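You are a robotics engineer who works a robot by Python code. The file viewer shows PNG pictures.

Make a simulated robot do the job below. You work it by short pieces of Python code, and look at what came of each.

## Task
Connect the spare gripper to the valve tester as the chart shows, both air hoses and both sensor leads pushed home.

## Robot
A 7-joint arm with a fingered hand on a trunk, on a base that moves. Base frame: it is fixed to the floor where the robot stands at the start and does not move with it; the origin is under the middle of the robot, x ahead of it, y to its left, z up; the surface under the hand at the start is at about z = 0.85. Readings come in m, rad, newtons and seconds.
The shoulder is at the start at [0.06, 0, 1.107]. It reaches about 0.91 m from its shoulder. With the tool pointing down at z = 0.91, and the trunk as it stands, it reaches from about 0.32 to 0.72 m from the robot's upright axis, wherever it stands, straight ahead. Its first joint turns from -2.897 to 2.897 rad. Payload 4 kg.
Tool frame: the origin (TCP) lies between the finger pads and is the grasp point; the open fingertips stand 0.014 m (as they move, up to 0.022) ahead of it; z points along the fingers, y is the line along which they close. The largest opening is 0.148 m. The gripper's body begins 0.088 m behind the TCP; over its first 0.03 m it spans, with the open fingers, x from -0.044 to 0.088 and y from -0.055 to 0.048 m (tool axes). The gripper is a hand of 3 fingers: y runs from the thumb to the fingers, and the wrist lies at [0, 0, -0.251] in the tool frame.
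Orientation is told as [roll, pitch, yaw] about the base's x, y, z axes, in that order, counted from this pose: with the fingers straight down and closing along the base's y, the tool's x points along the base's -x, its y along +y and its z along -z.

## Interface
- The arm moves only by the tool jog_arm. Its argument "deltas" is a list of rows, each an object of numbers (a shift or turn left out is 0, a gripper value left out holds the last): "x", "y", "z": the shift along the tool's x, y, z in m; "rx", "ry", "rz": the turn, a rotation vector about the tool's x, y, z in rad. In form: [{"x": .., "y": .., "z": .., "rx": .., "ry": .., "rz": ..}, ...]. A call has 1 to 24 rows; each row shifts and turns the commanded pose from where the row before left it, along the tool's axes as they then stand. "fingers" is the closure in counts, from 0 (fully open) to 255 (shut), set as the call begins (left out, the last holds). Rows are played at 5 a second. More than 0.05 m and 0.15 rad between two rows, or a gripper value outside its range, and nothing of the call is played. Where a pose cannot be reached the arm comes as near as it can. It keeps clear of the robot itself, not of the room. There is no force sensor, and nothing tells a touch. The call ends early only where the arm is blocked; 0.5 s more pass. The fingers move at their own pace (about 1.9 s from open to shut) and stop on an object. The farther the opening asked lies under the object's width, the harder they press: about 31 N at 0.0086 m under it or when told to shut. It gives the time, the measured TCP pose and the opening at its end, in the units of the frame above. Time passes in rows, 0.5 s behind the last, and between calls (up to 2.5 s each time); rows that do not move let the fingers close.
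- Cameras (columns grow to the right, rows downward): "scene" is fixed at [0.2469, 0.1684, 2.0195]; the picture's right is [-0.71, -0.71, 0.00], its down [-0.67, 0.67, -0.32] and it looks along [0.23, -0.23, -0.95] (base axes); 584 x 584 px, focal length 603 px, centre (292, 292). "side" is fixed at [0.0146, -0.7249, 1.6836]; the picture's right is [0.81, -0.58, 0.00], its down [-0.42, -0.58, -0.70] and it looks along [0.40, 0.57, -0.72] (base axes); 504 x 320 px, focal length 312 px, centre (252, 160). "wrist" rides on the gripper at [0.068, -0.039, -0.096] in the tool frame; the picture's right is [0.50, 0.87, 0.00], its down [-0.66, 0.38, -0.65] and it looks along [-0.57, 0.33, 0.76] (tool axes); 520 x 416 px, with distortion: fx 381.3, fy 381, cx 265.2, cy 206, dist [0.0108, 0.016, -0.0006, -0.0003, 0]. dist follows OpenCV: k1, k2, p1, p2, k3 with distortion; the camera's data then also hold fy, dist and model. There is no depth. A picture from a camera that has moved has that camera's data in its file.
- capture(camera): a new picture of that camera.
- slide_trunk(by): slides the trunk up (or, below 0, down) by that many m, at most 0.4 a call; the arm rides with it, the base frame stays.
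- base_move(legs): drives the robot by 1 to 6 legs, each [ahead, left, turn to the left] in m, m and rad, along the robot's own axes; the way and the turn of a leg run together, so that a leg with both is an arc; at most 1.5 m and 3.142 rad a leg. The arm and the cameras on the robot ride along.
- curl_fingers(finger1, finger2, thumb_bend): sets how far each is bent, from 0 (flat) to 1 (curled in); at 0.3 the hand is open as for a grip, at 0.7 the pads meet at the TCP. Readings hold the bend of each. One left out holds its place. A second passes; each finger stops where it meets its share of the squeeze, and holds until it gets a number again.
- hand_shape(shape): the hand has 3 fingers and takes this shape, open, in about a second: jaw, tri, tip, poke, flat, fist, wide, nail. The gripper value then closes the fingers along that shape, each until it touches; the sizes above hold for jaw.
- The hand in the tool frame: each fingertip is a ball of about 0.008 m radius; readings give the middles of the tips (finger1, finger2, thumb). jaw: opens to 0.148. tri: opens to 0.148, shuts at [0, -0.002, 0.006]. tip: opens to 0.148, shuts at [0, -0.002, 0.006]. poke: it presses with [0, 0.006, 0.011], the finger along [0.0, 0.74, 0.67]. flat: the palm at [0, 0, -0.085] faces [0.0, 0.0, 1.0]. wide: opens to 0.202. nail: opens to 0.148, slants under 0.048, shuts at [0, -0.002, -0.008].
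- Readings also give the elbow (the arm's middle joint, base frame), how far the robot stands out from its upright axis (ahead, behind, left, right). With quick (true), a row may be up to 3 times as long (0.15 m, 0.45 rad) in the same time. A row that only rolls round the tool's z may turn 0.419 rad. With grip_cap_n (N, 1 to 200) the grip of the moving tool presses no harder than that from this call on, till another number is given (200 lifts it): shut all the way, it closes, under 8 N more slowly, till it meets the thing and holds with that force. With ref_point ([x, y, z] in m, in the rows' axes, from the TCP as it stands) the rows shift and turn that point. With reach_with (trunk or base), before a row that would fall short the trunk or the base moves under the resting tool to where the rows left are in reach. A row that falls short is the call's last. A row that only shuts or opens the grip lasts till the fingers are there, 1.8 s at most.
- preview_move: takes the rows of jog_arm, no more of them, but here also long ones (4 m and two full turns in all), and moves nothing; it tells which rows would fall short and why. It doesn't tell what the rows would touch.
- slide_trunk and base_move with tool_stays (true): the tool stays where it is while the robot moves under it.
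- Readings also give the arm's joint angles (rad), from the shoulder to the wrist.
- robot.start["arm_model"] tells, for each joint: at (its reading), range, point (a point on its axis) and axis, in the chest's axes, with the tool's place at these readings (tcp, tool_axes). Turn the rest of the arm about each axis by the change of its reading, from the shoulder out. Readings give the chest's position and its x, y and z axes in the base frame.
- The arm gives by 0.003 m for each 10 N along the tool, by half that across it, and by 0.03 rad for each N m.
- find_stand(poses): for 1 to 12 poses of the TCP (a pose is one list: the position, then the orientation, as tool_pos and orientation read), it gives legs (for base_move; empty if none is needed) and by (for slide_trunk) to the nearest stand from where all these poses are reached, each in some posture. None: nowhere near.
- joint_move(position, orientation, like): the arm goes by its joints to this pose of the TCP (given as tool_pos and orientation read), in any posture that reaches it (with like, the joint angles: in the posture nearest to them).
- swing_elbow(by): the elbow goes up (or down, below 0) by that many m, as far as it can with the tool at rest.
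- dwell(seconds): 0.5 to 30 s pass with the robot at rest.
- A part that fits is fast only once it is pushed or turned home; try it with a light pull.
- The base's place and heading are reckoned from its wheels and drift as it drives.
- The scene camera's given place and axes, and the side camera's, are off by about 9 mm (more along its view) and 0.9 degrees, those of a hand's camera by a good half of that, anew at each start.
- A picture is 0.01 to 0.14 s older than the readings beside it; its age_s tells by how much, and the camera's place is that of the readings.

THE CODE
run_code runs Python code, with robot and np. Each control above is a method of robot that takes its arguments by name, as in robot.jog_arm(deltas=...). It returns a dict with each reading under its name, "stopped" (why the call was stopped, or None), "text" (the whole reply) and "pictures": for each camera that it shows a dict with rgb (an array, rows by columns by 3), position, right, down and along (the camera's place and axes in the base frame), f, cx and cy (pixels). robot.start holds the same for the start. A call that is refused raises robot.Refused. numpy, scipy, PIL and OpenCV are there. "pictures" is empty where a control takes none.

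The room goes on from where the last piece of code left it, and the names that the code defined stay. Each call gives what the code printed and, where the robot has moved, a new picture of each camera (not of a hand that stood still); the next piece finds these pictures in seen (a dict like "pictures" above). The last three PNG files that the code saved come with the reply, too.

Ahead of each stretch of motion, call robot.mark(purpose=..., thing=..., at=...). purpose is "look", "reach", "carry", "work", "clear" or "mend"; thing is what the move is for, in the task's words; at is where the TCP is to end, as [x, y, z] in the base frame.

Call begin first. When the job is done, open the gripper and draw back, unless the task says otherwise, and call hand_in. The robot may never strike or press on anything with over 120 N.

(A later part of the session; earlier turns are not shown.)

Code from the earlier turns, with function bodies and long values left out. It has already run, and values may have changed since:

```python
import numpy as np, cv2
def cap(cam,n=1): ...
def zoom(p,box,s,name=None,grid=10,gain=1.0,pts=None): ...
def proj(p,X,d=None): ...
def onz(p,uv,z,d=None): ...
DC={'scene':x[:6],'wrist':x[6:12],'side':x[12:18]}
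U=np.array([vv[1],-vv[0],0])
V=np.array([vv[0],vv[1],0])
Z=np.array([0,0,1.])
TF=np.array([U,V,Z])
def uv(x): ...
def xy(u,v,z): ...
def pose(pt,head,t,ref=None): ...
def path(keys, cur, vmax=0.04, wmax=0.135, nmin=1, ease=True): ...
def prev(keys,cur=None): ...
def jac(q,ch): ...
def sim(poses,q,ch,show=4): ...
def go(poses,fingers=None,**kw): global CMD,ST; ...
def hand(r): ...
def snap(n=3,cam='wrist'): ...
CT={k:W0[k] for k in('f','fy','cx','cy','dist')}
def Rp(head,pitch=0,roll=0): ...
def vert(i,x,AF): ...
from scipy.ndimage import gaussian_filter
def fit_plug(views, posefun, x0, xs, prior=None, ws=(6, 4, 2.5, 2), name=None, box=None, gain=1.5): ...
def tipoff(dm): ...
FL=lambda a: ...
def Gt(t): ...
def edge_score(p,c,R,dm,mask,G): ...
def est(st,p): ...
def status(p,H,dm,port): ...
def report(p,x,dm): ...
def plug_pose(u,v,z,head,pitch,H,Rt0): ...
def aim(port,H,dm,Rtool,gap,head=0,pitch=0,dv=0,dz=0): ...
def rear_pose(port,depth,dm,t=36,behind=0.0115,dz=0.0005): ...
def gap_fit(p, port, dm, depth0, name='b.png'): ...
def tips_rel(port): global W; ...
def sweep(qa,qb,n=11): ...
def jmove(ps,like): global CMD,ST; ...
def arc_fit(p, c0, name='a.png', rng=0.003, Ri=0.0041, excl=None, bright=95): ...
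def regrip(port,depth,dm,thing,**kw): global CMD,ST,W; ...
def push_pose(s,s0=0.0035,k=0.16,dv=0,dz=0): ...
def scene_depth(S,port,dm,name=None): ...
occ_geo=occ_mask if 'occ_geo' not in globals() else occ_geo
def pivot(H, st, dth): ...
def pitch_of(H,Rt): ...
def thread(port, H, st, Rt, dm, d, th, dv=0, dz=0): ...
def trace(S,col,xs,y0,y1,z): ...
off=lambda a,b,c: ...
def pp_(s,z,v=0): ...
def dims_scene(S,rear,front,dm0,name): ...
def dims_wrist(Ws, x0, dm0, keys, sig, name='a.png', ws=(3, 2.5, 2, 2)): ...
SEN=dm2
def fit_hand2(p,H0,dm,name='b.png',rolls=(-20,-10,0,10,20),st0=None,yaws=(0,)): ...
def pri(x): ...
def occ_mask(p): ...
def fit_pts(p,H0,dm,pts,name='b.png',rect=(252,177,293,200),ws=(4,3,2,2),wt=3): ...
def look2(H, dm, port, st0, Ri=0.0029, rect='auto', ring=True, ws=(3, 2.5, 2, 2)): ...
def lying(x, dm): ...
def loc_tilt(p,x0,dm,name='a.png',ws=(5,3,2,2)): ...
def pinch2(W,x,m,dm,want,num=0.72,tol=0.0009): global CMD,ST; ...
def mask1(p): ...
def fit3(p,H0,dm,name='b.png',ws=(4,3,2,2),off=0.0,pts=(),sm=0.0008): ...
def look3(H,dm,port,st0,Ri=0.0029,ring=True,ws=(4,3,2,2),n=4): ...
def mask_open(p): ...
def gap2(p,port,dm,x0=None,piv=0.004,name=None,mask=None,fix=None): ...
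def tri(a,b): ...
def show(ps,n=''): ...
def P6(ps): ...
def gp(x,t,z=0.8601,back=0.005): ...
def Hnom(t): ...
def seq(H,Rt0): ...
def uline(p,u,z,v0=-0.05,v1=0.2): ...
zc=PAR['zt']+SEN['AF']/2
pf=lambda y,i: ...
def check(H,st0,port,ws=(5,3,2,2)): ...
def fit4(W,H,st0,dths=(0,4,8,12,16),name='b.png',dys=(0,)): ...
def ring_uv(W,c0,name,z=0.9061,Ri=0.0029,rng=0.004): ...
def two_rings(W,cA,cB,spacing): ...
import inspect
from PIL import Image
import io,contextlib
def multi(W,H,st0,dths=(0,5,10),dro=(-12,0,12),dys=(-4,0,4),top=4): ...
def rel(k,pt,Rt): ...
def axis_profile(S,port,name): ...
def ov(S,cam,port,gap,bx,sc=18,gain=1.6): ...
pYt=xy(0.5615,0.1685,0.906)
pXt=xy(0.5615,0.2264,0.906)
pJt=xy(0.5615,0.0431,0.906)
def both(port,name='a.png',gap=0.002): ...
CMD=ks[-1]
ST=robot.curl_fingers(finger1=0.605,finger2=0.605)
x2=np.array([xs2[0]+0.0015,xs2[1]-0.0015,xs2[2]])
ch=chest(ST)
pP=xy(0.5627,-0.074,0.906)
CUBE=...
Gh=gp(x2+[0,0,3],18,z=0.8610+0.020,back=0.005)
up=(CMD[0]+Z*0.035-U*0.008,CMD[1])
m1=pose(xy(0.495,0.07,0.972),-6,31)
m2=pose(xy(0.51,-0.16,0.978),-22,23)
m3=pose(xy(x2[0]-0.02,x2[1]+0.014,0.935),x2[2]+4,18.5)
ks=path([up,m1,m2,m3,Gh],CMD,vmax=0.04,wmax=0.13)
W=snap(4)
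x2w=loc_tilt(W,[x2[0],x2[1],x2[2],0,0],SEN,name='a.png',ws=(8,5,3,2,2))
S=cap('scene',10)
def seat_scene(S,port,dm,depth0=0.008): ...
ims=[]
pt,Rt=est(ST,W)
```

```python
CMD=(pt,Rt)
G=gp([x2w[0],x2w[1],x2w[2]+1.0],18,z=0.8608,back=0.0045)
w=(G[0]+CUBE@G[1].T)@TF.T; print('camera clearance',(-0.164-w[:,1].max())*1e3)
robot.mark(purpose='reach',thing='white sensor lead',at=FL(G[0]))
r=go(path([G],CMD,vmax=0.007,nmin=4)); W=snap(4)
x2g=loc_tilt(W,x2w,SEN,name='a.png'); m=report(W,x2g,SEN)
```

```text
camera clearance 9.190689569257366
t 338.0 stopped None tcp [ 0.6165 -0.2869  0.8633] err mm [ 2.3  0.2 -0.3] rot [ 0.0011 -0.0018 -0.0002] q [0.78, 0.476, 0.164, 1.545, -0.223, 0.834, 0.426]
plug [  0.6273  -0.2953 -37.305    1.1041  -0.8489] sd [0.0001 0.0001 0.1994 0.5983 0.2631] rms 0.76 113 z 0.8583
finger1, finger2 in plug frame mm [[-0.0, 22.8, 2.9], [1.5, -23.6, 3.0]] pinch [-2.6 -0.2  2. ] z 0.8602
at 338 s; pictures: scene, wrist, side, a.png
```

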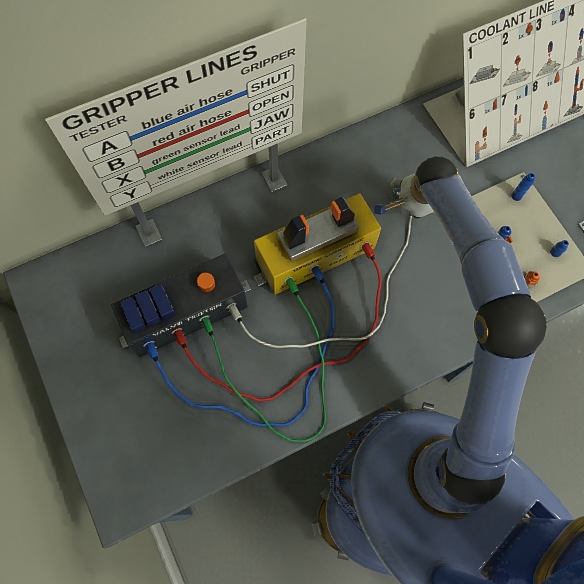

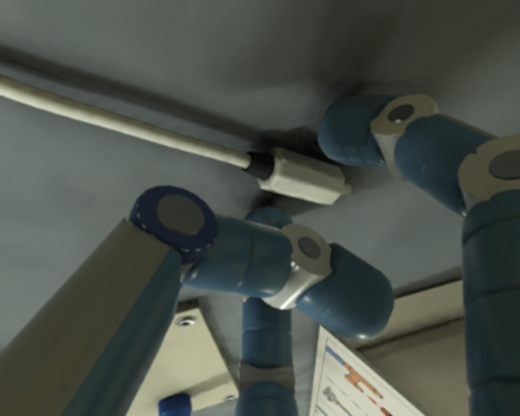

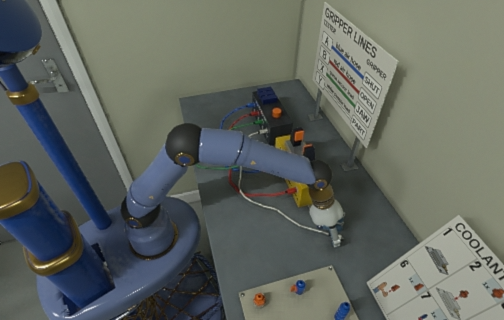

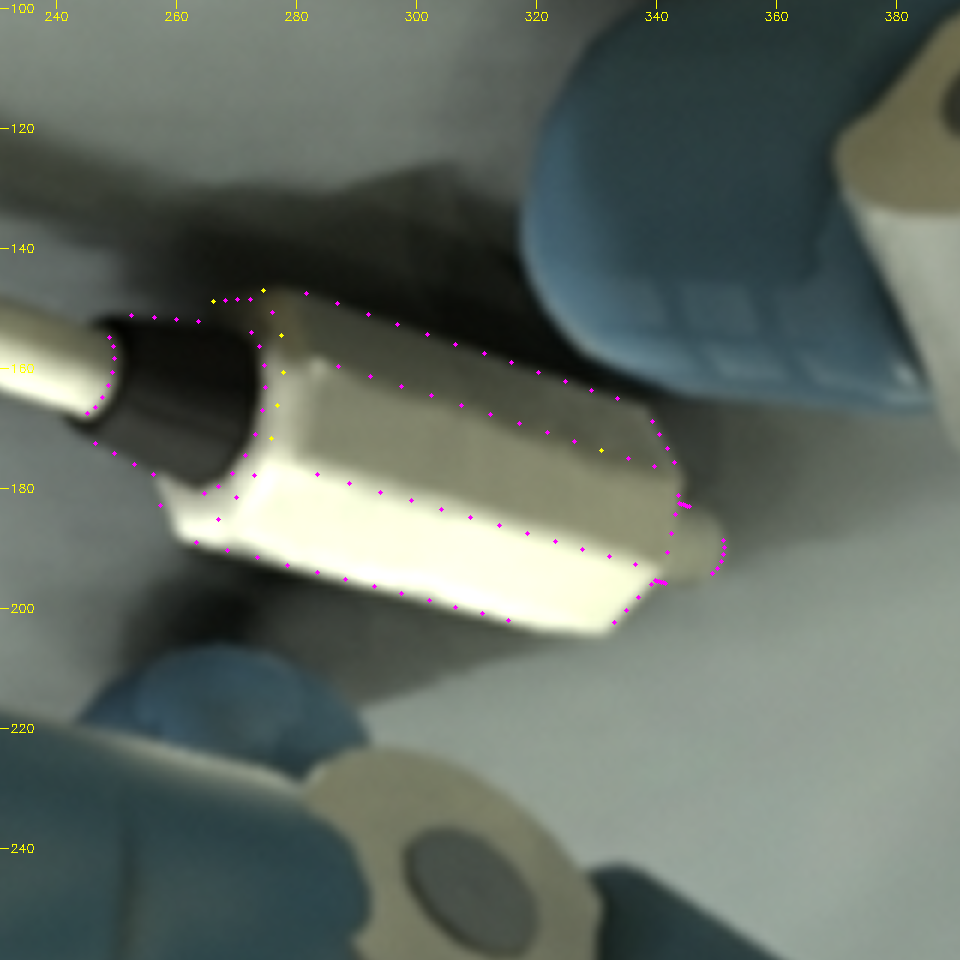

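```python
pt,Rt=est(ST,W); c,R,_=lying(x2g,SEN); H0=(Rt.T@(c-pt),Rt.T@R)
robot.mark(purpose='reach',thing='white sensor lead',at=FL(CMD[0]))
ST=robot.curl_fingers(finger1=0.72,finger2=0.72); hand(ST); W=snap(4)
st_dummy=ST
res=multi(W,H0,ST,dths=(0,),dro=(-10,0,10),dys=(-3,0,3)); T=np.array(ST['fingertips'])[:2]
for s,Hf in res[:9]:
    print('%.2f'%s,np.round((T-Hf[0])@Hf[1]*1e3,1).tolist(),end=' '); status(W,Hf,SEN,pP)
H=fit3(W,res[0][1],SEN,ws=(2,2)); pt,Rt=est(ST,W); print('plug centre',uv(pt+Rt@H[0]),'tcp',uv(pt),uv(CMD[0]), 'roll',np.degrees(np.arcsin((Rt@H[1])[2,1])))
```

```text
width 0.0386 bend [0.68, 0.65, 1.0] tips [[0.011, 0.0006, 0.0065], [-0.0134, 0.0055, 0.009], [-0.0003, 0.0283, -0.0371]]
2.46 [[-12.4, 11.5, 1.8], [-3.1, -11.7, 0.6]] tip - port mm (u,v,z) [  79.3 -240.8  -55. ] plug head -44.8 pitch -12.7 hand head -35.3 tilt 18.5
1.95 [[-12.1, 11.5, 0.8], [-2.2, -11.5, 0.3]] tip - port mm (u,v,z) [  78.7 -241.   -53.4] plug head -46.0 pitch -11.1 hand head -35.3 tilt 18.5
1.94 [[-13.5, 11.7, 2.4], [-5.4, -11.8, -0.7]] tip - port mm (u,v,z) [  82.5 -241.2  -50.2] plug head -41.6 pitch -4.5 hand head -35.3 tilt 18.5
1.94 [[-13.6, 11.8, 2.4], [-6.4, -12.0, -0.3]] tip - port mm (u,v,z) [  83.9 -240.6  -48.8] plug head -39.3 pitch -1.8 hand head -35.3 tilt 18.5
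1.92 [[-13.5, 12.1, -3.4], [-9.1, -10.3, 6.9]] tip - port mm (u,v,z) [  87.3 -238.2  -48.2] plug head -33.0 pitch 0.6 hand head -35.3 tilt 18.5
1.92 [[-13.5, 12.2, -2.4], [-8.1, -10.8, 6.0]] tip - port mm (u,v,z) [  86.1 -239.   -49.5] plug head -35.2 pitch -1.5 hand head -35.3 tilt 18.5
1.84 [[-13.4, 11.9, 1.9], [-5.7, -11.9, 0.0]] tip - port mm (u,v,z) [  83.1 -240.9  -48.9] plug head -40.6 pitch -2.2 hand head -35.3 tilt 18.5
1.84 [[-13.5, 12.0, 1.8], [-6.4, -12.0, 0.4]] tip - port mm (u,v,z) [  84.  -240.5  -48.3] plug head -39.2 pitch -0.8 hand head -35.3 tilt 18.5
1.73 [[-13.3, 12.0, 0.0], [-6.1, -11.9, 1.1]] tip - port mm (u,v,z) [  83.7 -240.4  -48.4] plug head -39.3 pitch -1.9 hand head -35.3 tilt 18.5
rms 0.88 69 sd [0.44 0.17 0.29] [1.1 0.4 0.3] tips in plug frame [[-12.3, 11.5, 1.7], [-2.8, -11.7, 1.0]]
plug centre [ 0.6246 -0.2974  0.8564] tcp [ 0.6159 -0.2883  0.8658] [ 0.6142 -0.2871  0.8636] roll -4.832464439758018
at 339 s; pictures: scene, wrist, side, b.png
```

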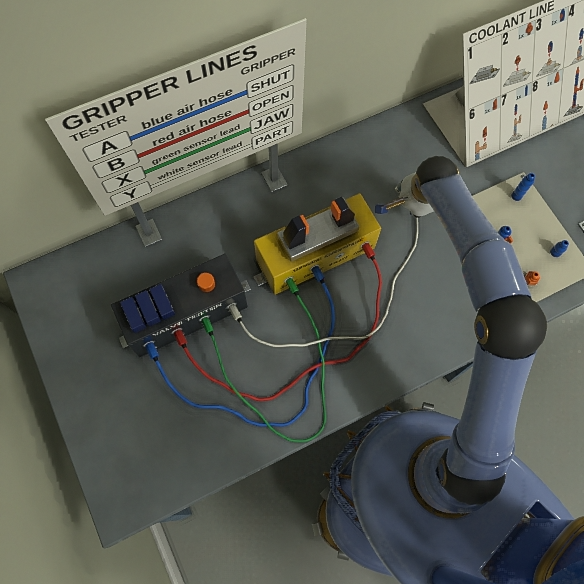

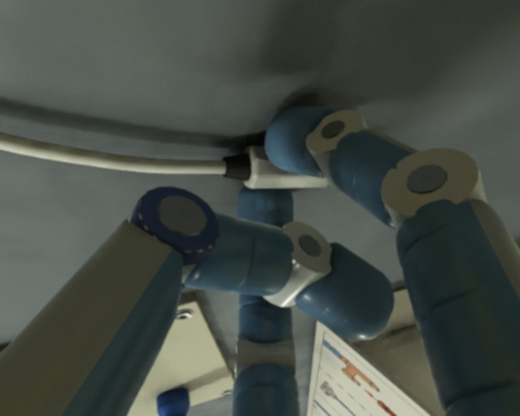

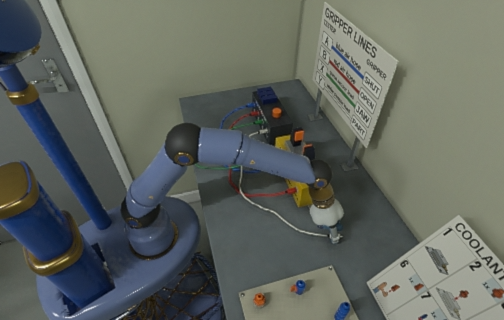

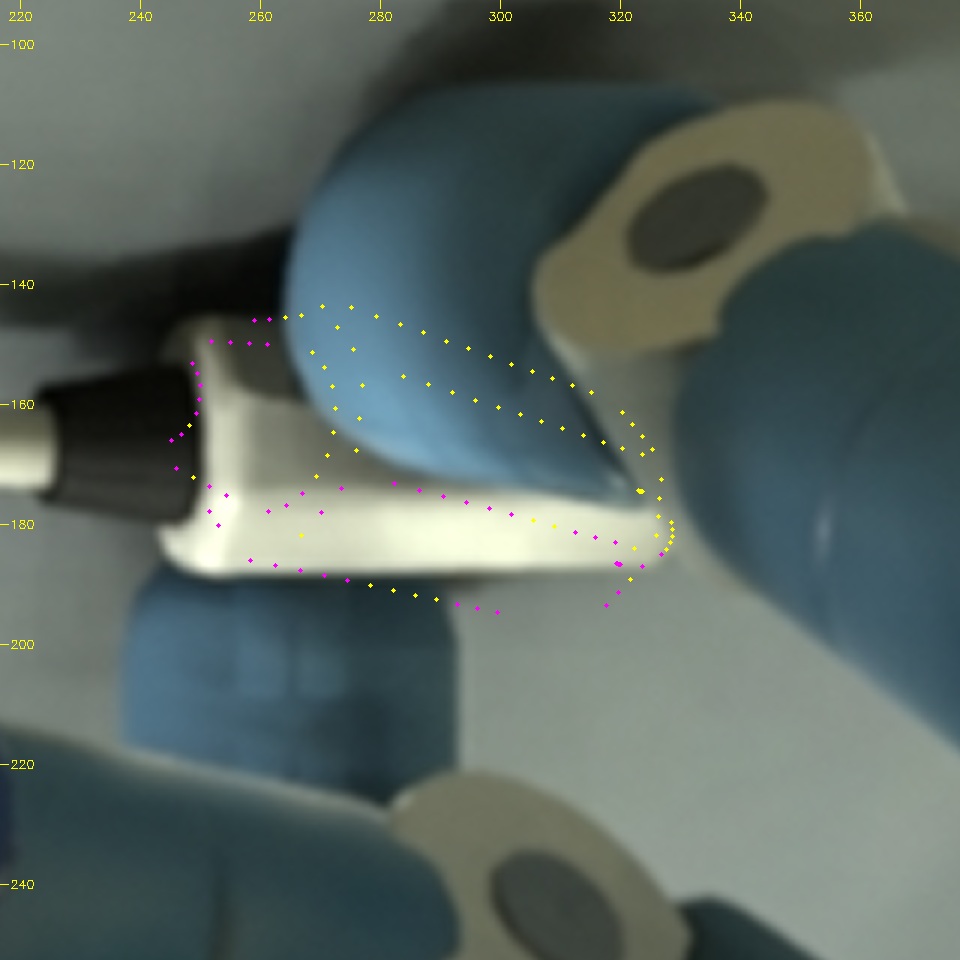

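```python
best=[]
g=gaussian_filter(W['rgbf'],(0.7,0.7,0)); GG=(np.gradient(g,axis=1),np.gradient(g,axis=0)); pt,Rt=est(ST,W)
for hd in (-30,-24,-18):
    for bk in (0.004,0.007):
        c0=xy(x2g[0],x2g[1],0)-Rp(-35)[:,0]*bk; c0=uv(c0)
        Hh=(Rt.T@(xy(c0[0],c0[1],zc)-pt),Rt.T@Rp(hd))
        with contextlib.redirect_stdout(io.StringIO()): Hf=fit3(W,Hh,SEN,name=None,ws=(6,4,3,2))
        best.append((edge_score(W,Hf[0],Hf[1],SEN,mask1(W),GG),Hf))
best.sort(key=lambda a:-a[0])
for s,Hf in best:
    print('%.2f'%s,np.round((T-Hf[0])@Hf[1]*1e3,1).tolist(),uv(pt+Rt@Hf[0]),'roll %.1f'%np.degrees(np.arcsin((Rt@Hf[1])[2,1])),end=' '); status(W,Hf,SEN,pP)
H=fit3(W,best[0][1],SEN,ws=(2,2))
```

```text
3.24 [[-3.0, 12.5, 1.8], [-5.5, -12.4, 1.3]] [ 0.6237 -0.2937  0.858 ] roll 0.5 tip - port mm (u,v,z) [  84.9 -227.   -47. ] plug head -17.0 pitch 2.3 hand head -35.3 tilt 18.5
3.23 [[-3.1, 12.6, 2.2], [-5.0, -12.3, 0.9]] [ 0.6234 -0.2938  0.8579] roll -1.3 tip - port mm (u,v,z) [  84.5 -227.7  -47.7] plug head -18.3 pitch 1.0 hand head -35.3 tilt 18.5
3.23 [[-3.1, 12.6, 2.1], [-5.2, -12.3, 0.9]] [ 0.6235 -0.2938  0.8579] roll -1.0 tip - port mm (u,v,z) [  84.6 -227.5  -47.5] plug head -18.0 pitch 1.4 hand head -35.3 tilt 18.5
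3.23 [[-3.1, 12.6, 2.2], [-5.2, -12.3, 0.9]] [ 0.6235 -0.2938  0.8579] roll -1.1 tip - port mm (u,v,z) [  84.6 -227.5  -47.5] plug head -18.0 pitch 1.4 hand head -35.3 tilt 18.5
2.58 [[-4.5, 12.9, 1.6], [-4.5, -12.0, 4.1]] [ 0.6238 -0.2942  0.8567] roll 7.6 tip - port mm (u,v,z) [  84.2 -229.9  -48.3] plug head -22.9 pitch 2.3 hand head -35.3 tilt 18.5
2.09 [[-4.2, 12.8, 1.9], [-2.2, -12.0, 4.3]] [ 0.6225 -0.2939  0.8564] roll 7.5 tip - port mm (u,v,z) [  82.1 -231.4  -48.6] plug head -27.4 pitch 2.2 hand head -35.3 tilt 18.5
rms 0.75 81 sd [0.18 0.23 0.26] [1.3 0.9 0.9] tips in plug frame [[-3.0, 12.5, 1.8], [-5.6, -12.3, 1.3]]
at 339 s; pictures: b.png
```

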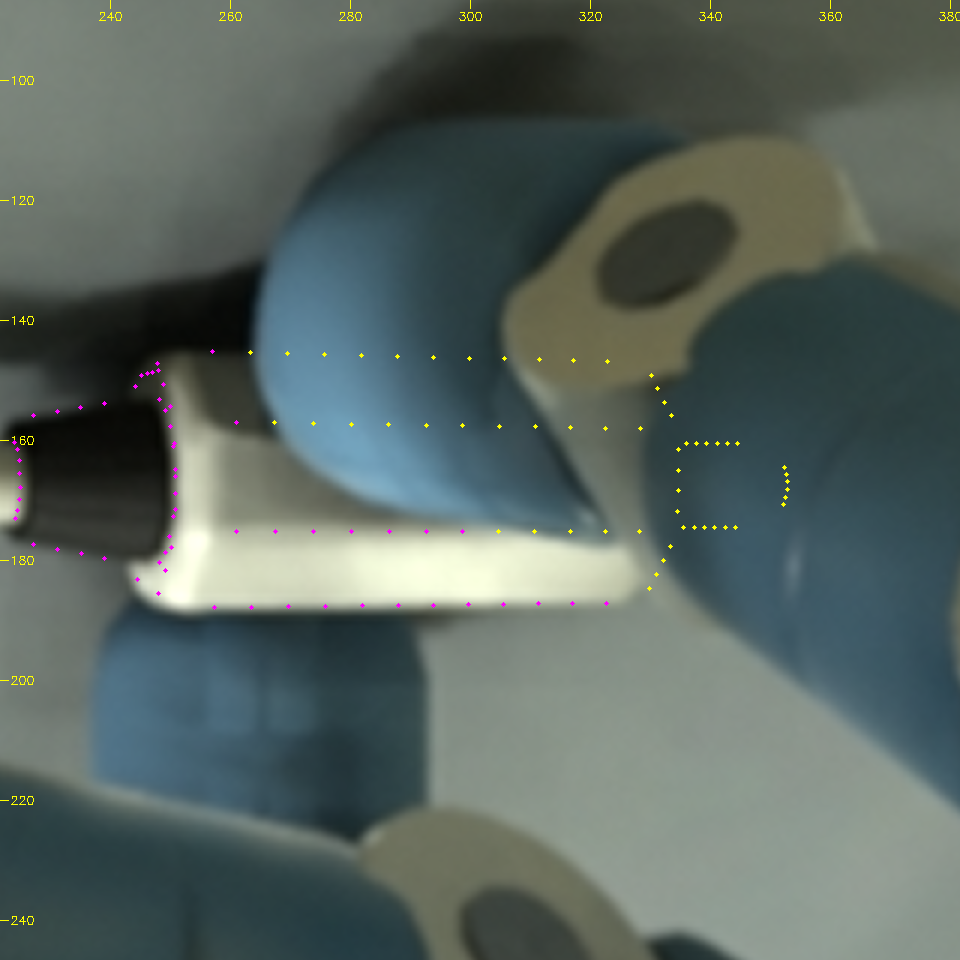

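```python
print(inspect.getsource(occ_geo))
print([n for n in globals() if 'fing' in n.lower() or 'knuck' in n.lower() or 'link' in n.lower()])
Image.fromarray(zoom(W,(130,60,520,416),2.6,None,40,1.5)).save('a.png')
```

```text
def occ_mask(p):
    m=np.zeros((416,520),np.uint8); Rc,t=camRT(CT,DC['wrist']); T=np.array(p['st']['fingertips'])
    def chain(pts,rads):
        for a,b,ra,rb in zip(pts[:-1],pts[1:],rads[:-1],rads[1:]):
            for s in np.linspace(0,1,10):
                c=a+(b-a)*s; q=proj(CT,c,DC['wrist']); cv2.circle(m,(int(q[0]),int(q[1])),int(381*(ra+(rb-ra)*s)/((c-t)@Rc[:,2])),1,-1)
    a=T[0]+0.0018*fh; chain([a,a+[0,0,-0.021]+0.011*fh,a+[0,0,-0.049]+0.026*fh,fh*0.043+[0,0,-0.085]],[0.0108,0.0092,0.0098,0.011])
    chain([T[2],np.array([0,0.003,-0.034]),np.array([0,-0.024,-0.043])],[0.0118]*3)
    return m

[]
at 339 s; pictures: a.png
```

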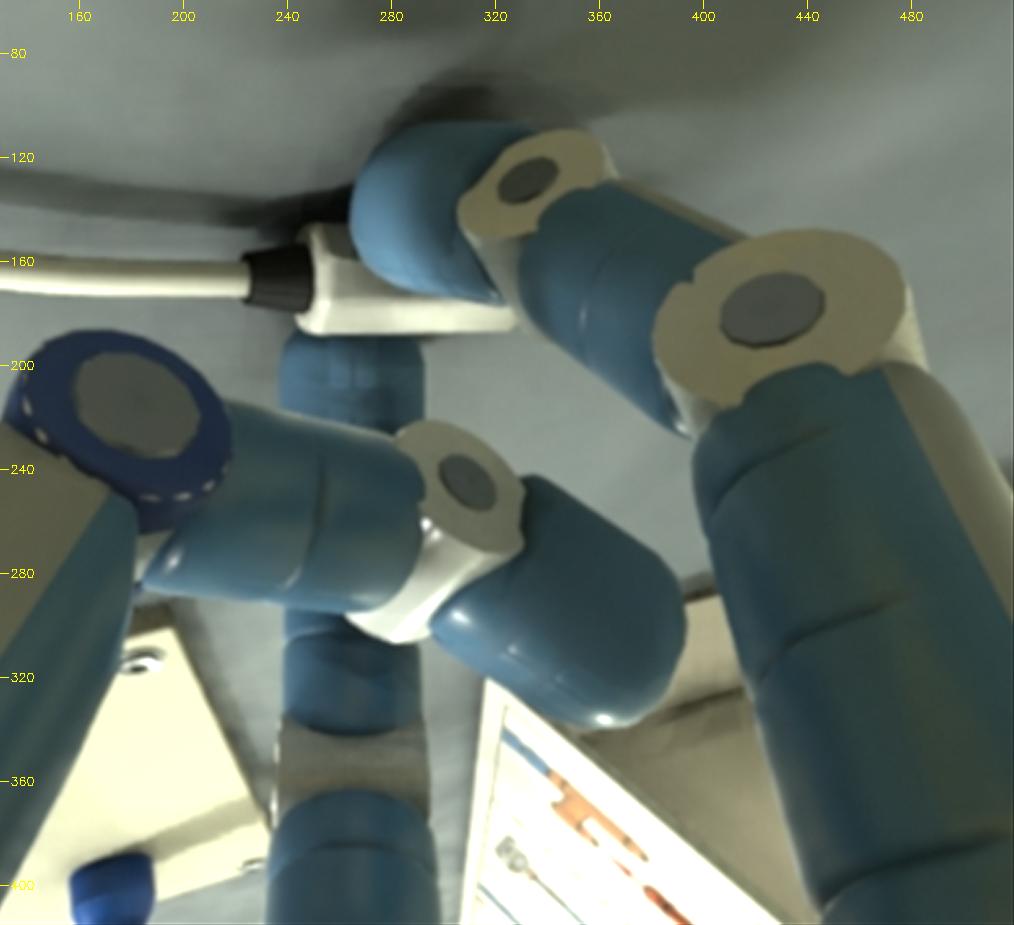

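```python
st0=ST; pt0,Rt0=est(ST,W)
kA=aim(pP,H,SEN,Rt0,0.0045,1.0,1.0,dv=0.0005,dz=0.0012)
first=[(CMD[0]+Z*0.007,CMD[1])]
kk=[plug_pose(0.617,-0.292,0.888,-17,1.5,H,Rt0),plug_pose(0.575,-0.262,0.922,-13,1.5,H,Rt0),plug_pose(0.528,-0.19,0.940,-8,1.5,H,Rt0),plug_pose(0.516,-0.11,0.938,-2,1.5,H,Rt0),plug_pose(0.520,-0.076,0.916,0,1,H,Rt0),kA]
ks=first+path(kk,first[-1],vmax=0.039); print(len(ks))
for k in ks:
    tip=k[0]+k[1]@(H[0]+H[1][:,0]*tipoff(SEN)); w=(k[0]+CUBE@k[1].T)@TF.T; print(np.round(uv(k[0]),3),'tip',np.round(uv(tip),3),'cam max u,v, min z',np.round([w[:,0].max(),w[:,1].max(),w[:,2].min()],3))
q=sim(ks,ST['joint angles'],ch,show=3); print(prev(ks)[:60])
```

```text
9
[ 0.614 -0.287  0.871] tip [ 0.646 -0.3    0.864] cam max u,v, min z [ 0.61  -0.173  0.94 ]
[ 0.61  -0.287  0.894] tip [ 0.642 -0.299  0.887] cam max u,v, min z [ 0.606 -0.173  0.963]
[ 0.579 -0.268  0.923] tip [ 0.611 -0.279  0.916] cam max u,v, min z [ 0.57  -0.155  0.993]
[ 0.548 -0.235  0.939] tip [ 0.581 -0.245  0.932] cam max u,v, min z [ 0.535 -0.124  1.008]
[ 0.523 -0.195  0.948] tip [ 0.556 -0.203  0.94 ] cam max u,v, min z [ 0.505 -0.084  1.017]
[ 0.511 -0.149  0.947] tip [ 0.545 -0.155  0.94 ] cam max u,v, min z [ 0.487 -0.04   1.017]
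[ 0.507 -0.102  0.945] tip [ 0.541 -0.106  0.938] cam max u,v, min z [0.478 0.005 1.014]
[ 0.511 -0.073  0.924] tip [ 0.545 -0.076  0.917] cam max u,v, min z [0.479 0.033 0.994]
[ 0.524 -0.071  0.915] tip [ 0.558 -0.073  0.907] cam max u,v, min z [0.491 0.034 0.984]
0 [ 0.78  0.47  0.17  1.53 -0.22  0.85  0.42] d 0.526 elbow [ 0.25 -0.16  1.21] err 0.0001
3 [ 0.81  0.19  0.23  1.73 -0.15  0.94  0.32] d 0.485 elbow [ 0.17 -0.12  1.25] err 0.0000
6 [ 0.67 -0.    0.36  1.93 -0.14  0.93  0.43] d 0.436 elbow [ 0.12 -0.08  1.26] err 0.0000
8 [ 0.62  0.08  0.41  1.93 -0.21  0.87  0.52] d 0.435 elbow [ 0.15 -0.09  1.26] err 0.0000
every row is in reach
fingertips at the last pose, as now be
at 339 s; pictures: scene, wrist, side
```

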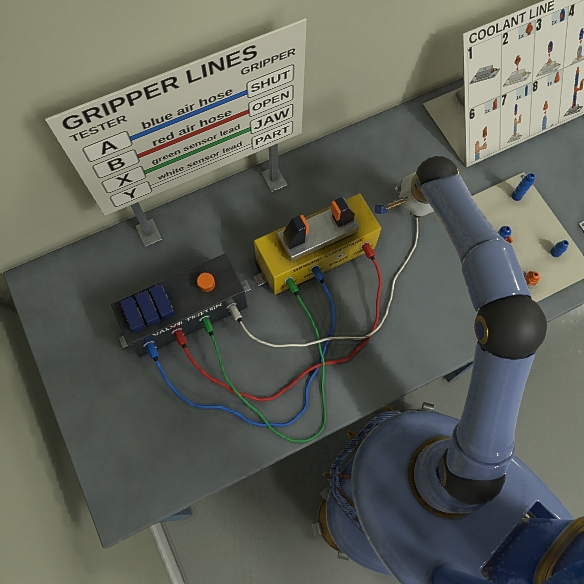

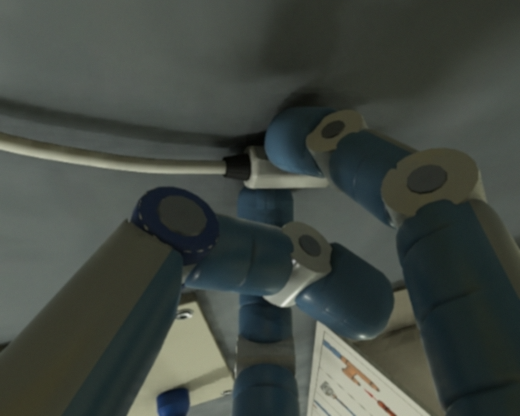

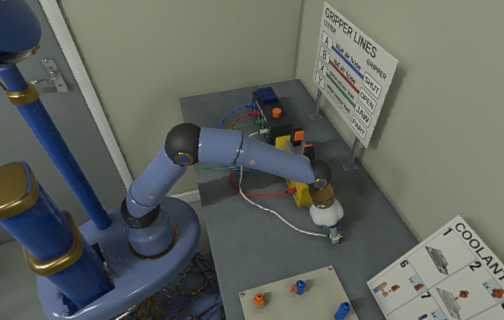

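```python
robot.mark(purpose='carry',thing='white sensor lead',at=FL(kA[0]))
r=go(ks); hand(ST); W=snap(3)
zoom(W,(170,70,410,250),4,'a.png',20,1.5)
```

```text
t 341.6 stopped None tcp [ 0.5229 -0.0705  0.914 ] err mm [-1.4  0.7 -0.7] rot [-0.     -0.0007  0.0009] q [0.581, 0.073, 0.365, 1.943, -0.199, 0.864, 0.517]
width 0.0382 bend [0.69, 0.65, 1.0] tips [[0.0099, 0.0021, 0.007], [-0.014, 0.0041, 0.0081], [-0.0003, 0.0283, -0.0371]]
at 342 s; pictures: scene, wrist, side, a.png
```

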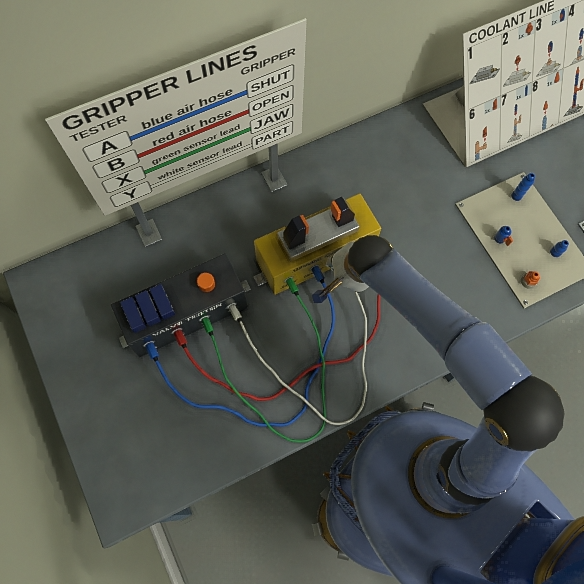

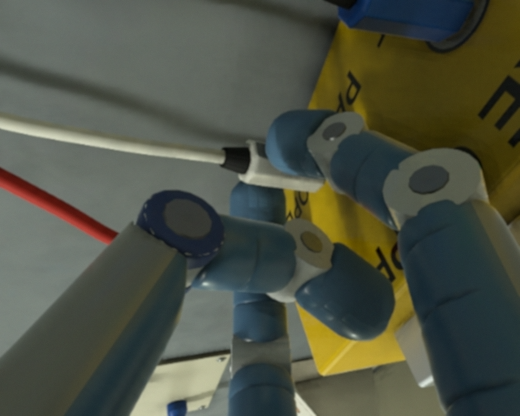

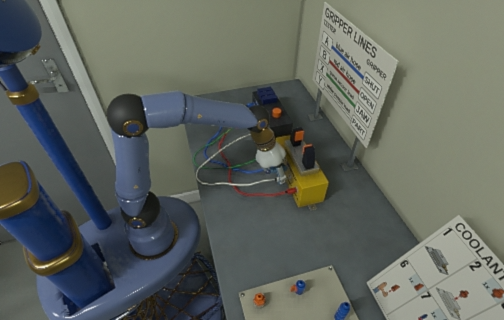

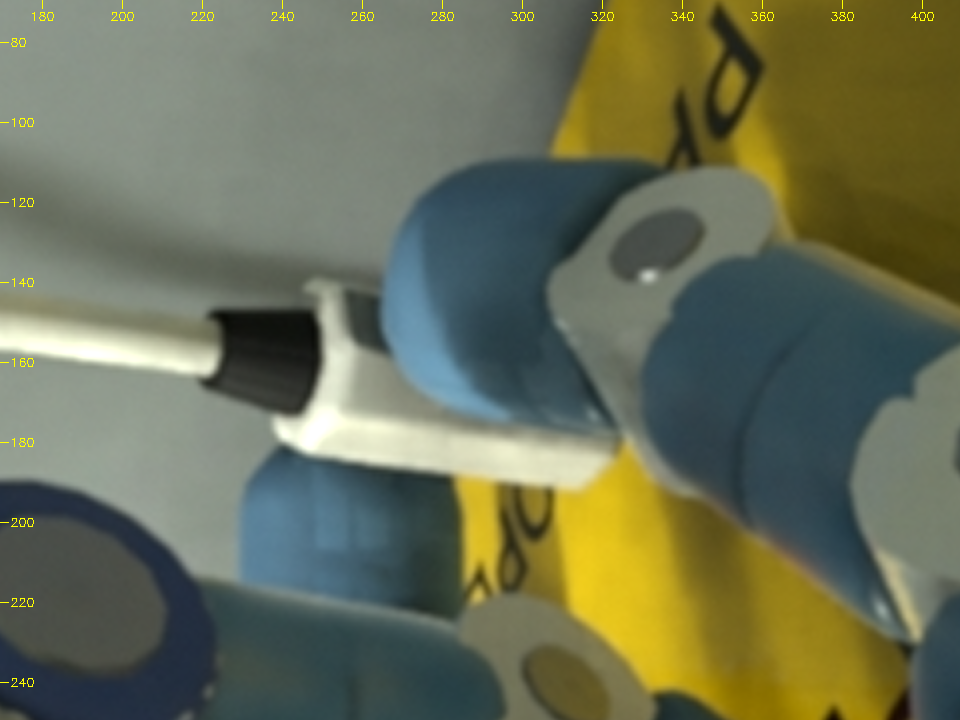

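```python
res=multi(W,H,st0,dths=(0,4),dro=(-12,0),dys=(-14,-9,-4)); T=np.array(ST['fingertips'])[:2]
for s,Hf in res[:12]:
    print('%.2f'%s,np.round((T-Hf[0])@Hf[1]*1e3,1).tolist(),end=' '); status(W,Hf,SEN,pP)
H2=fit3(W,res[0][1],SEN,ws=(2,2))
for n in ('pS','pO','pJ','pA','pB','pX'):
    if n in globals(): print(n,uv(globals()[n]))
pS_=pP+0.0587*V
try: sS=arc_fit(W,pS_,name='c.png',Ri=0.0041,rng=0.003)
except Exception as e: print(e)
zoom(W,(400,0,520,90),8,'a.png',10,2.2)
```

```text
3.21 [[-2.6, 12.3, 1.6], [-6.4, -11.2, 4.8]] tip - port mm (u,v,z) [-6.  -2.2  2.6] plug head -2.8 pitch 8.6 hand head -17.1 tilt 17.3
3.20 [[-2.5, 12.3, 1.6], [-6.6, -11.1, 4.9]] tip - port mm (u,v,z) [-5.9 -1.9  2.7] plug head -2.2 pitch 8.9 hand head -17.1 tilt 17.3
3.19 [[-2.7, 12.3, 1.5], [-5.9, -11.2, 5.1]] tip - port mm (u,v,z) [-6.2 -2.8  1.8] plug head -4.2 pitch 7.3 hand head -17.1 tilt 17.3
3.17 [[-2.6, 12.3, 1.4], [-6.2, -11.1, 5.3]] tip - port mm (u,v,z) [-6.  -2.3  2.3] plug head -3.3 pitch 8.3 hand head -17.1 tilt 17.3
3.12 [[-2.7, 12.4, 1.4], [-6.1, -11.0, 5.6]] tip - port mm (u,v,z) [-6.  -2.7  1.8] plug head -3.9 pitch 7.9 hand head -17.1 tilt 17.3
3.12 [[-2.8, 12.4, 1.5], [-6.1, -11.0, 5.5]] tip - port mm (u,v,z) [-6.  -2.7  1.8] plug head -4.0 pitch 7.9 hand head -17.1 tilt 17.3
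3.10 [[-2.7, 12.3, 1.5], [-6.0, -11.2, 5.2]] tip - port mm (u,v,z) [-6.1 -2.8  2.2] plug head -4.2 pitch 8.3 hand head -17.1 tilt 17.3
3.07 [[-2.2, 12.1, 1.6], [-7.4, -11.1, 4.6]] tip - port mm (u,v,z) [-5.7 -0.4  4.1] plug head 0.7 pitch 11.2 hand head -17.1 tilt 17.3
3.01 [[-2.9, 12.1, 2.1], [-5.6, -11.7, 3.1]] tip - port mm (u,v,z) [-6.5 -3.4  3.9] plug head -5.4 pitch 10.1 hand head -17.1 tilt 17.3
2.83 [[-5.2, 12.2, 1.6], [-3.3, -11.6, 4.4]] tip - port mm (u,v,z) [-7.9 -8.6 -4.6] plug head -16.3 pitch -5.7 hand head -17.1 tilt 17.3
2.80 [[-2.1, 12.1, 1.7], [-7.3, -11.2, 4.2]] tip - port mm (u,v,z) [-5.8 -0.5  3.7] plug head 0.6 pitch 10.2 hand head -17.1 tilt 17.3
2.76 [[-5.4, 12.4, 1.7], [-4.0, -11.4, 4.8]] tip - port mm (u,v,z) [-7.3 -8.3 -4.5] plug head -15.3 pitch -4.9 hand head -17.1 tilt 17.3
rms 0.52 82 sd [0.2  0.25 0.25] [1.1 1.  1.2] tips in plug frame [[-2.8, 12.5, 1.5], [-6.0, -11.0, 5.6]]
pS [ 0.5615 -0.0145  0.9064]
pO [ 0.5615 -0.1302  0.9064]
pJ [0.5615 0.0433 0.9061]
pA [0.5615 0.3431 0.9064]
pB [0.5615 0.2849 0.906 ]
pX [0.5615 0.227  0.9062]
operands could not be broadcast together with shapes (0,) (3,)
at 342 s; pictures: b.png, a.png
```

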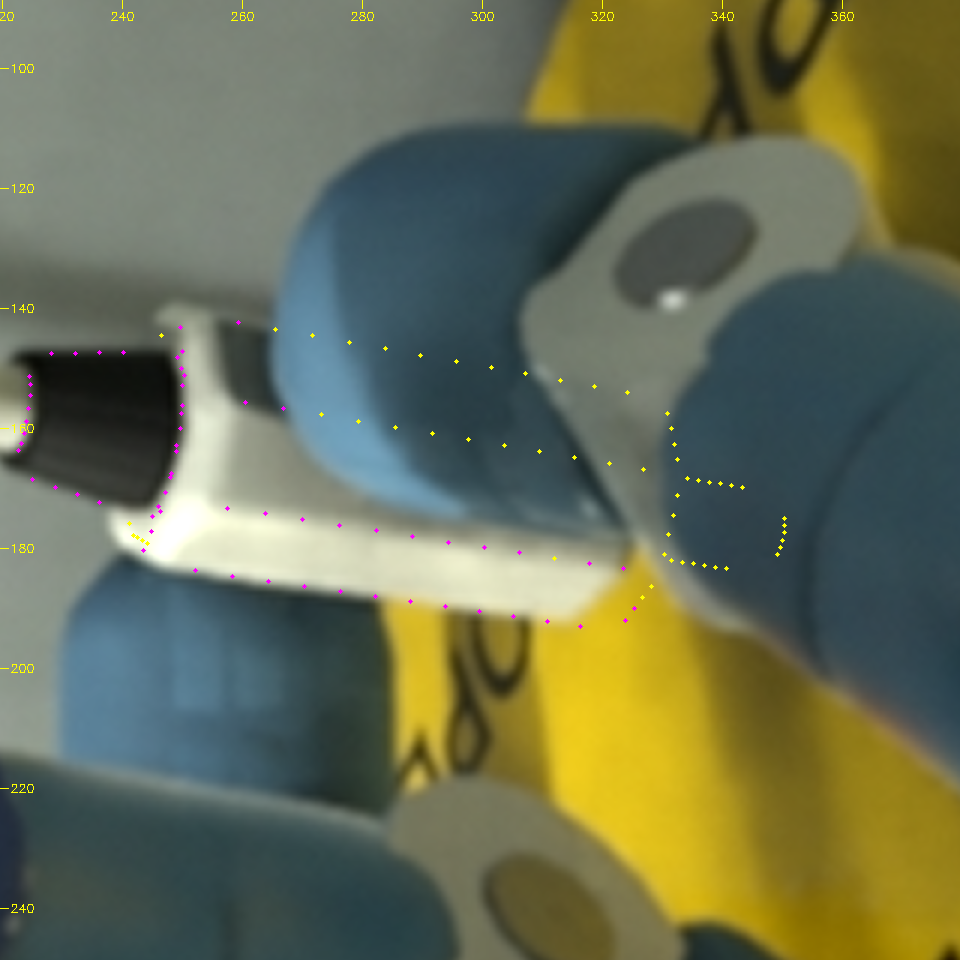

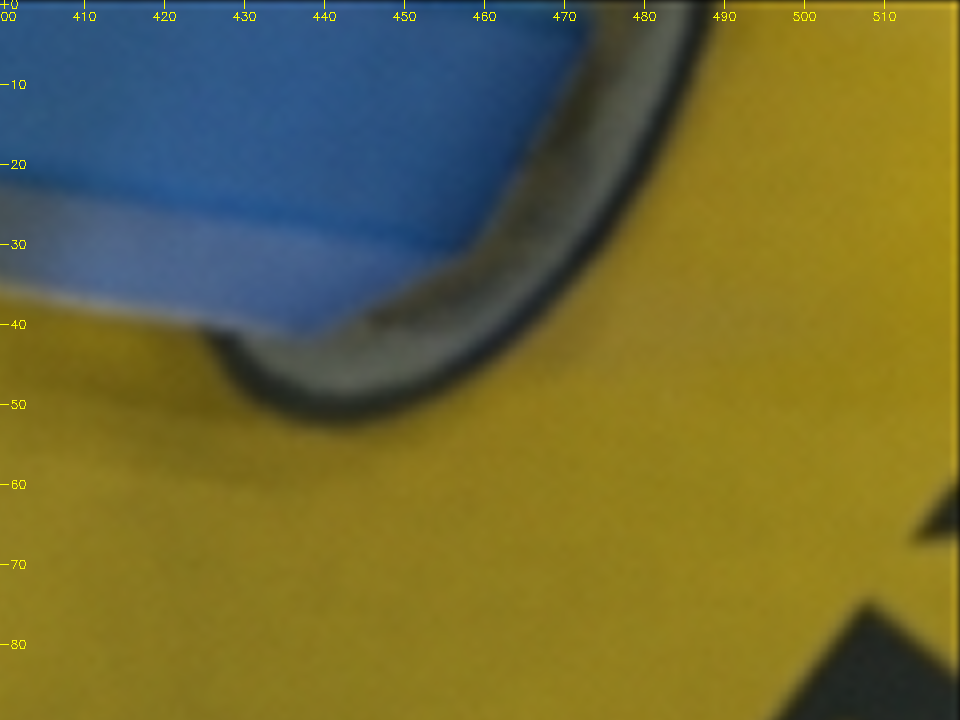

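```python
W=snap(6)
Wb=dict(W); Wb['rgbf']=W['rgbf']*2.2
try: sS=arc_fit(Wb,pP+0.0579*V,name='c.png',Ri=0.0041,rng=0.003)
except Exception as e: print(e)
fv=np.array([vert(i,SEN['L']/2,SEN['AF']) for i in range(8)]); print(np.round(proj(CT,H2[0]+fv@H2[1].T,DC['wrist']),1))
zoom(W,(290,160,350,205),16,'a.png',5,1.2)
```

```text
ring [ 0.5627 -0.0173  0.9054] shift mm [-1.2 -0.6] sd [0.09 0.1 ] n 13 med 0.19
[[333.1 167.7]
 [329.6 184.2]
 [322.3 193.7]
 [315.8 191. ]
 [313.5 178.7]
 [316.5 163.6]
 [323.3 153.7]
 [330.2 155. ]]
at 342 s; pictures: c.png, a.png
```

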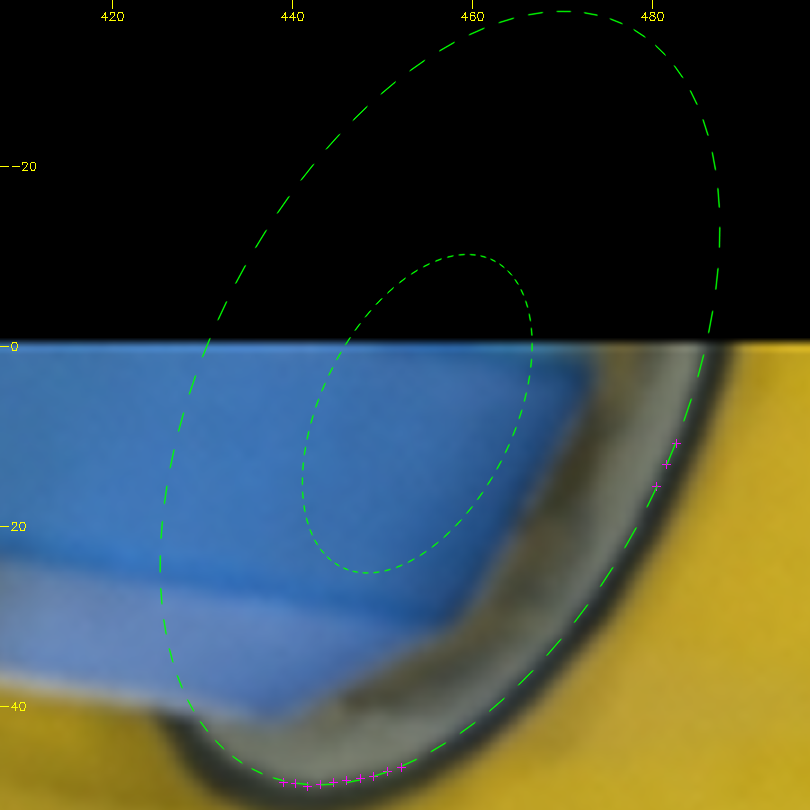

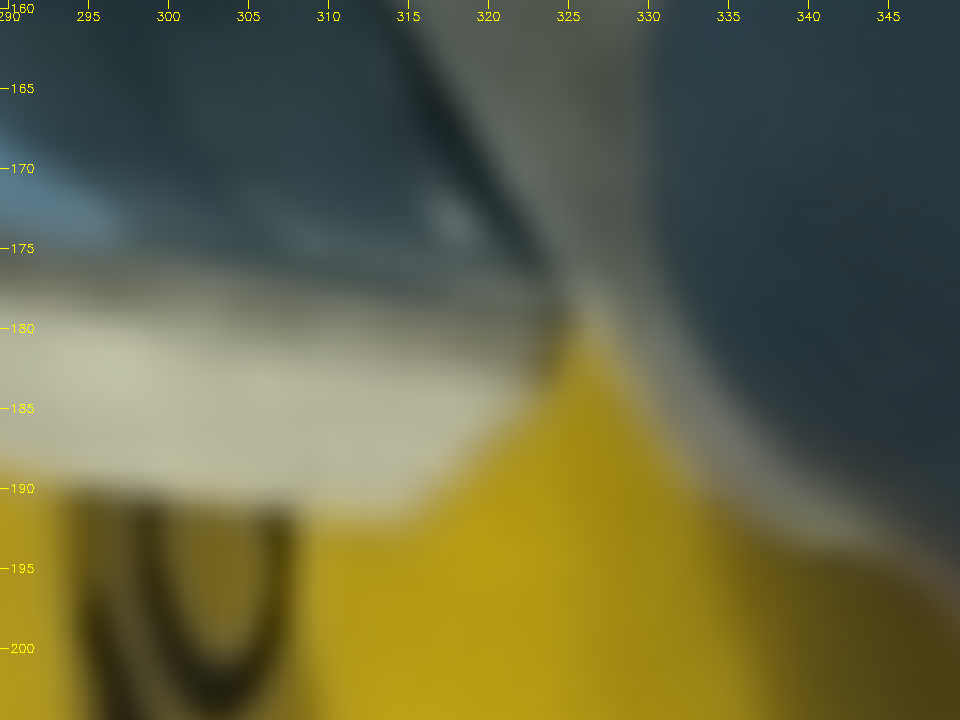

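```python
pPn=sS-0.0579*V+0.0001*Z
pts=[(fv[1],np.array([323.8,183.2])),(fv[2],np.array([315.0,192.8]))]
out=[]
for i in (0,4,8,9,11):
    with contextlib.redirect_stdout(io.StringIO()): Hf=fit3(W,res[i][1],SEN,name=None,ws=(4,3,2,2),pts=pts)
    s=edge_score(W,Hf[0],Hf[1],SEN,mask1(W),(np.gradient(gaussian_filter(W['rgbf'],(0.7,0.7,0)),axis=1),np.gradient(gaussian_filter(W['rgbf'],(0.7,0.7,0)),axis=0))); out.append((s,Hf))
    print('%.2f'%s,np.round((T-Hf[0])@Hf[1]*1e3,1).tolist(),np.round(proj(CT,Hf[0]+fv[1:3]@Hf[1].T,DC['wrist']),1).tolist(),end=' '); status(W,Hf,SEN,pPn)
out.sort(key=lambda a:-a[0]); H2=fit3(W,out[0][1],SEN,ws=(2,2),pts=pts); status(W,H2,SEN,pPn)
```

```text
3.33 [[-3.3, 12.7, 1.7], [-3.7, -11.0, 5.3]] [[323.9, 183.5], [315.1, 192.6]] tip - port mm (u,v,z) [-7.6 -5.  -2. ] plug head -10.8 pitch -0.3 hand head -17.1 tilt 17.3
3.33 [[-3.3, 12.7, 1.7], [-3.7, -11.1, 5.3]] [[323.9, 183.4], [315.1, 192.6]] tip - port mm (u,v,z) [-7.7 -5.  -2. ] plug head -10.9 pitch -0.4 hand head -17.1 tilt 17.3
3.33 [[-3.3, 12.7, 1.7], [-3.7, -11.0, 5.3]] [[323.9, 183.5], [315.1, 192.6]] tip - port mm (u,v,z) [-7.6 -5.  -2. ] plug head -10.9 pitch -0.3 hand head -17.1 tilt 17.3
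2.78 [[-5.4, 12.3, 1.6], [-3.9, -11.4, 4.8]] [[324.3, 183.5], [314.6, 192.6]] tip - port mm (u,v,z) [-7.4 -7.2 -4.2] plug head -15.6 pitch -5.5 hand head -17.1 tilt 17.3
2.78 [[-5.4, 12.3, 1.7], [-3.8, -11.5, 4.6]] [[324.2, 183.5], [314.5, 192.8]] tip - port mm (u,v,z) [-7.5 -7.3 -4.2] plug head -15.8 pitch -5.6 hand head -17.1 tilt 17.3
rms 0.68 100 sd [0.2  0.23 0.21] [0.9 0.4 0.4] tips in plug frame [[-3.3, 12.7, 1.7], [-3.7, -11.1, 5.3]]
tip - port mm (u,v,z) [-7.7 -5.  -2. ] plug head -10.9 pitch -0.3 hand head -17.1 tilt 17.3
at 342 s; pictures: b.png
```

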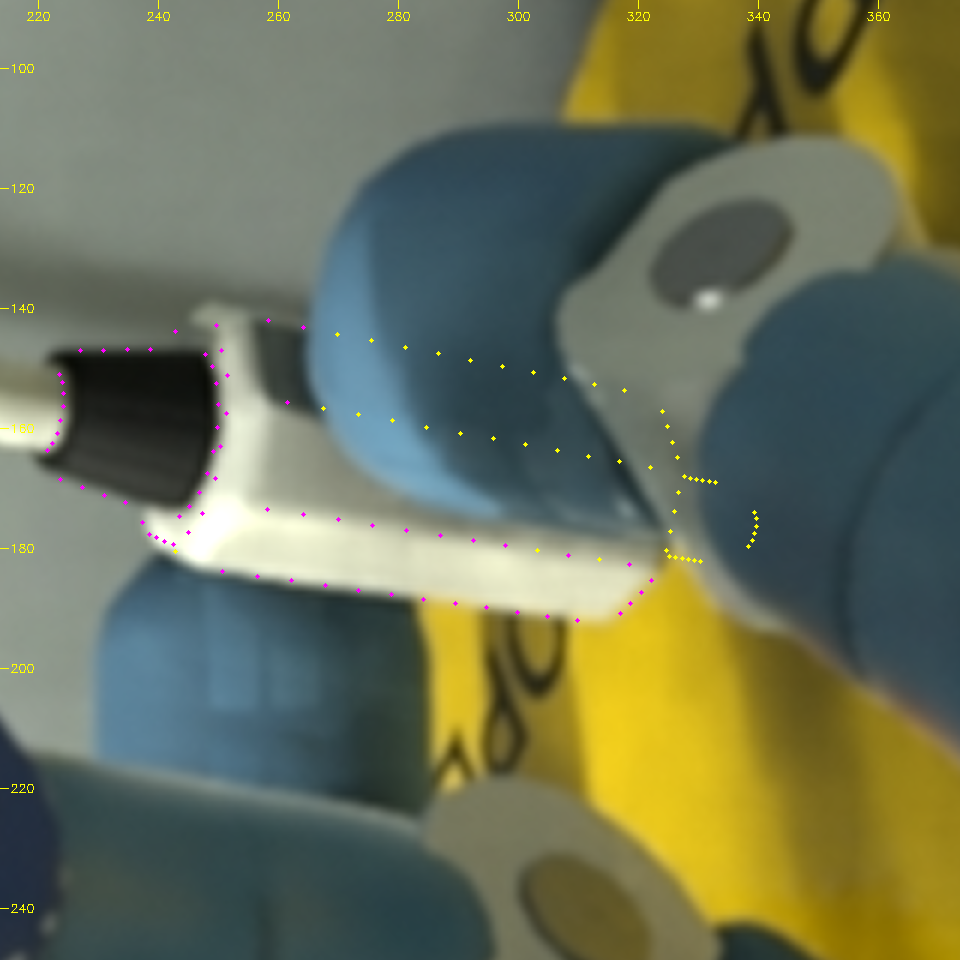

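```python
H=H2; st0=ST; pt,Rt=est(ST,W)
k=rel(aim(pPn,H,SEN,Rt,0.0022,0.8,1.0,dv=0.0008,dz=0.0006),pt,Rt)
ks=path([k],CMD,vmax=0.02,wmax=0.12); print(len(ks),np.round(uv(k[0]-CMD[0])*1e3,1))
robot.mark(purpose='carry',thing='white sensor lead',at=FL(k[0]))
r=go(ks); hand(ST); W=snap(5)
zoom(W,(170,70,410,250),4,'a.png',20,1.5); zoom(W,(290,160,350,205),16,'c.png',5,1.2)
```

```text
2 [ 4.  -0.9  1.8]
t 342.5 stopped None tcp [ 0.5279 -0.0719  0.9151] err mm [-0.4  0.2 -1.4] rot [-0.005  -0.0059  0.0024] q [0.618, 0.054, 0.356, 1.967, -0.11, 0.801, 0.222]
width 0.038 bend [0.69, 0.66, 1.0] tips [[0.01, 0.0003, 0.0057], [-0.0126, 0.0042, 0.0078], [-0.0003, 0.0283, -0.0371]]
at 343 s; pictures: scene, wrist, side, a.png, c.png
```

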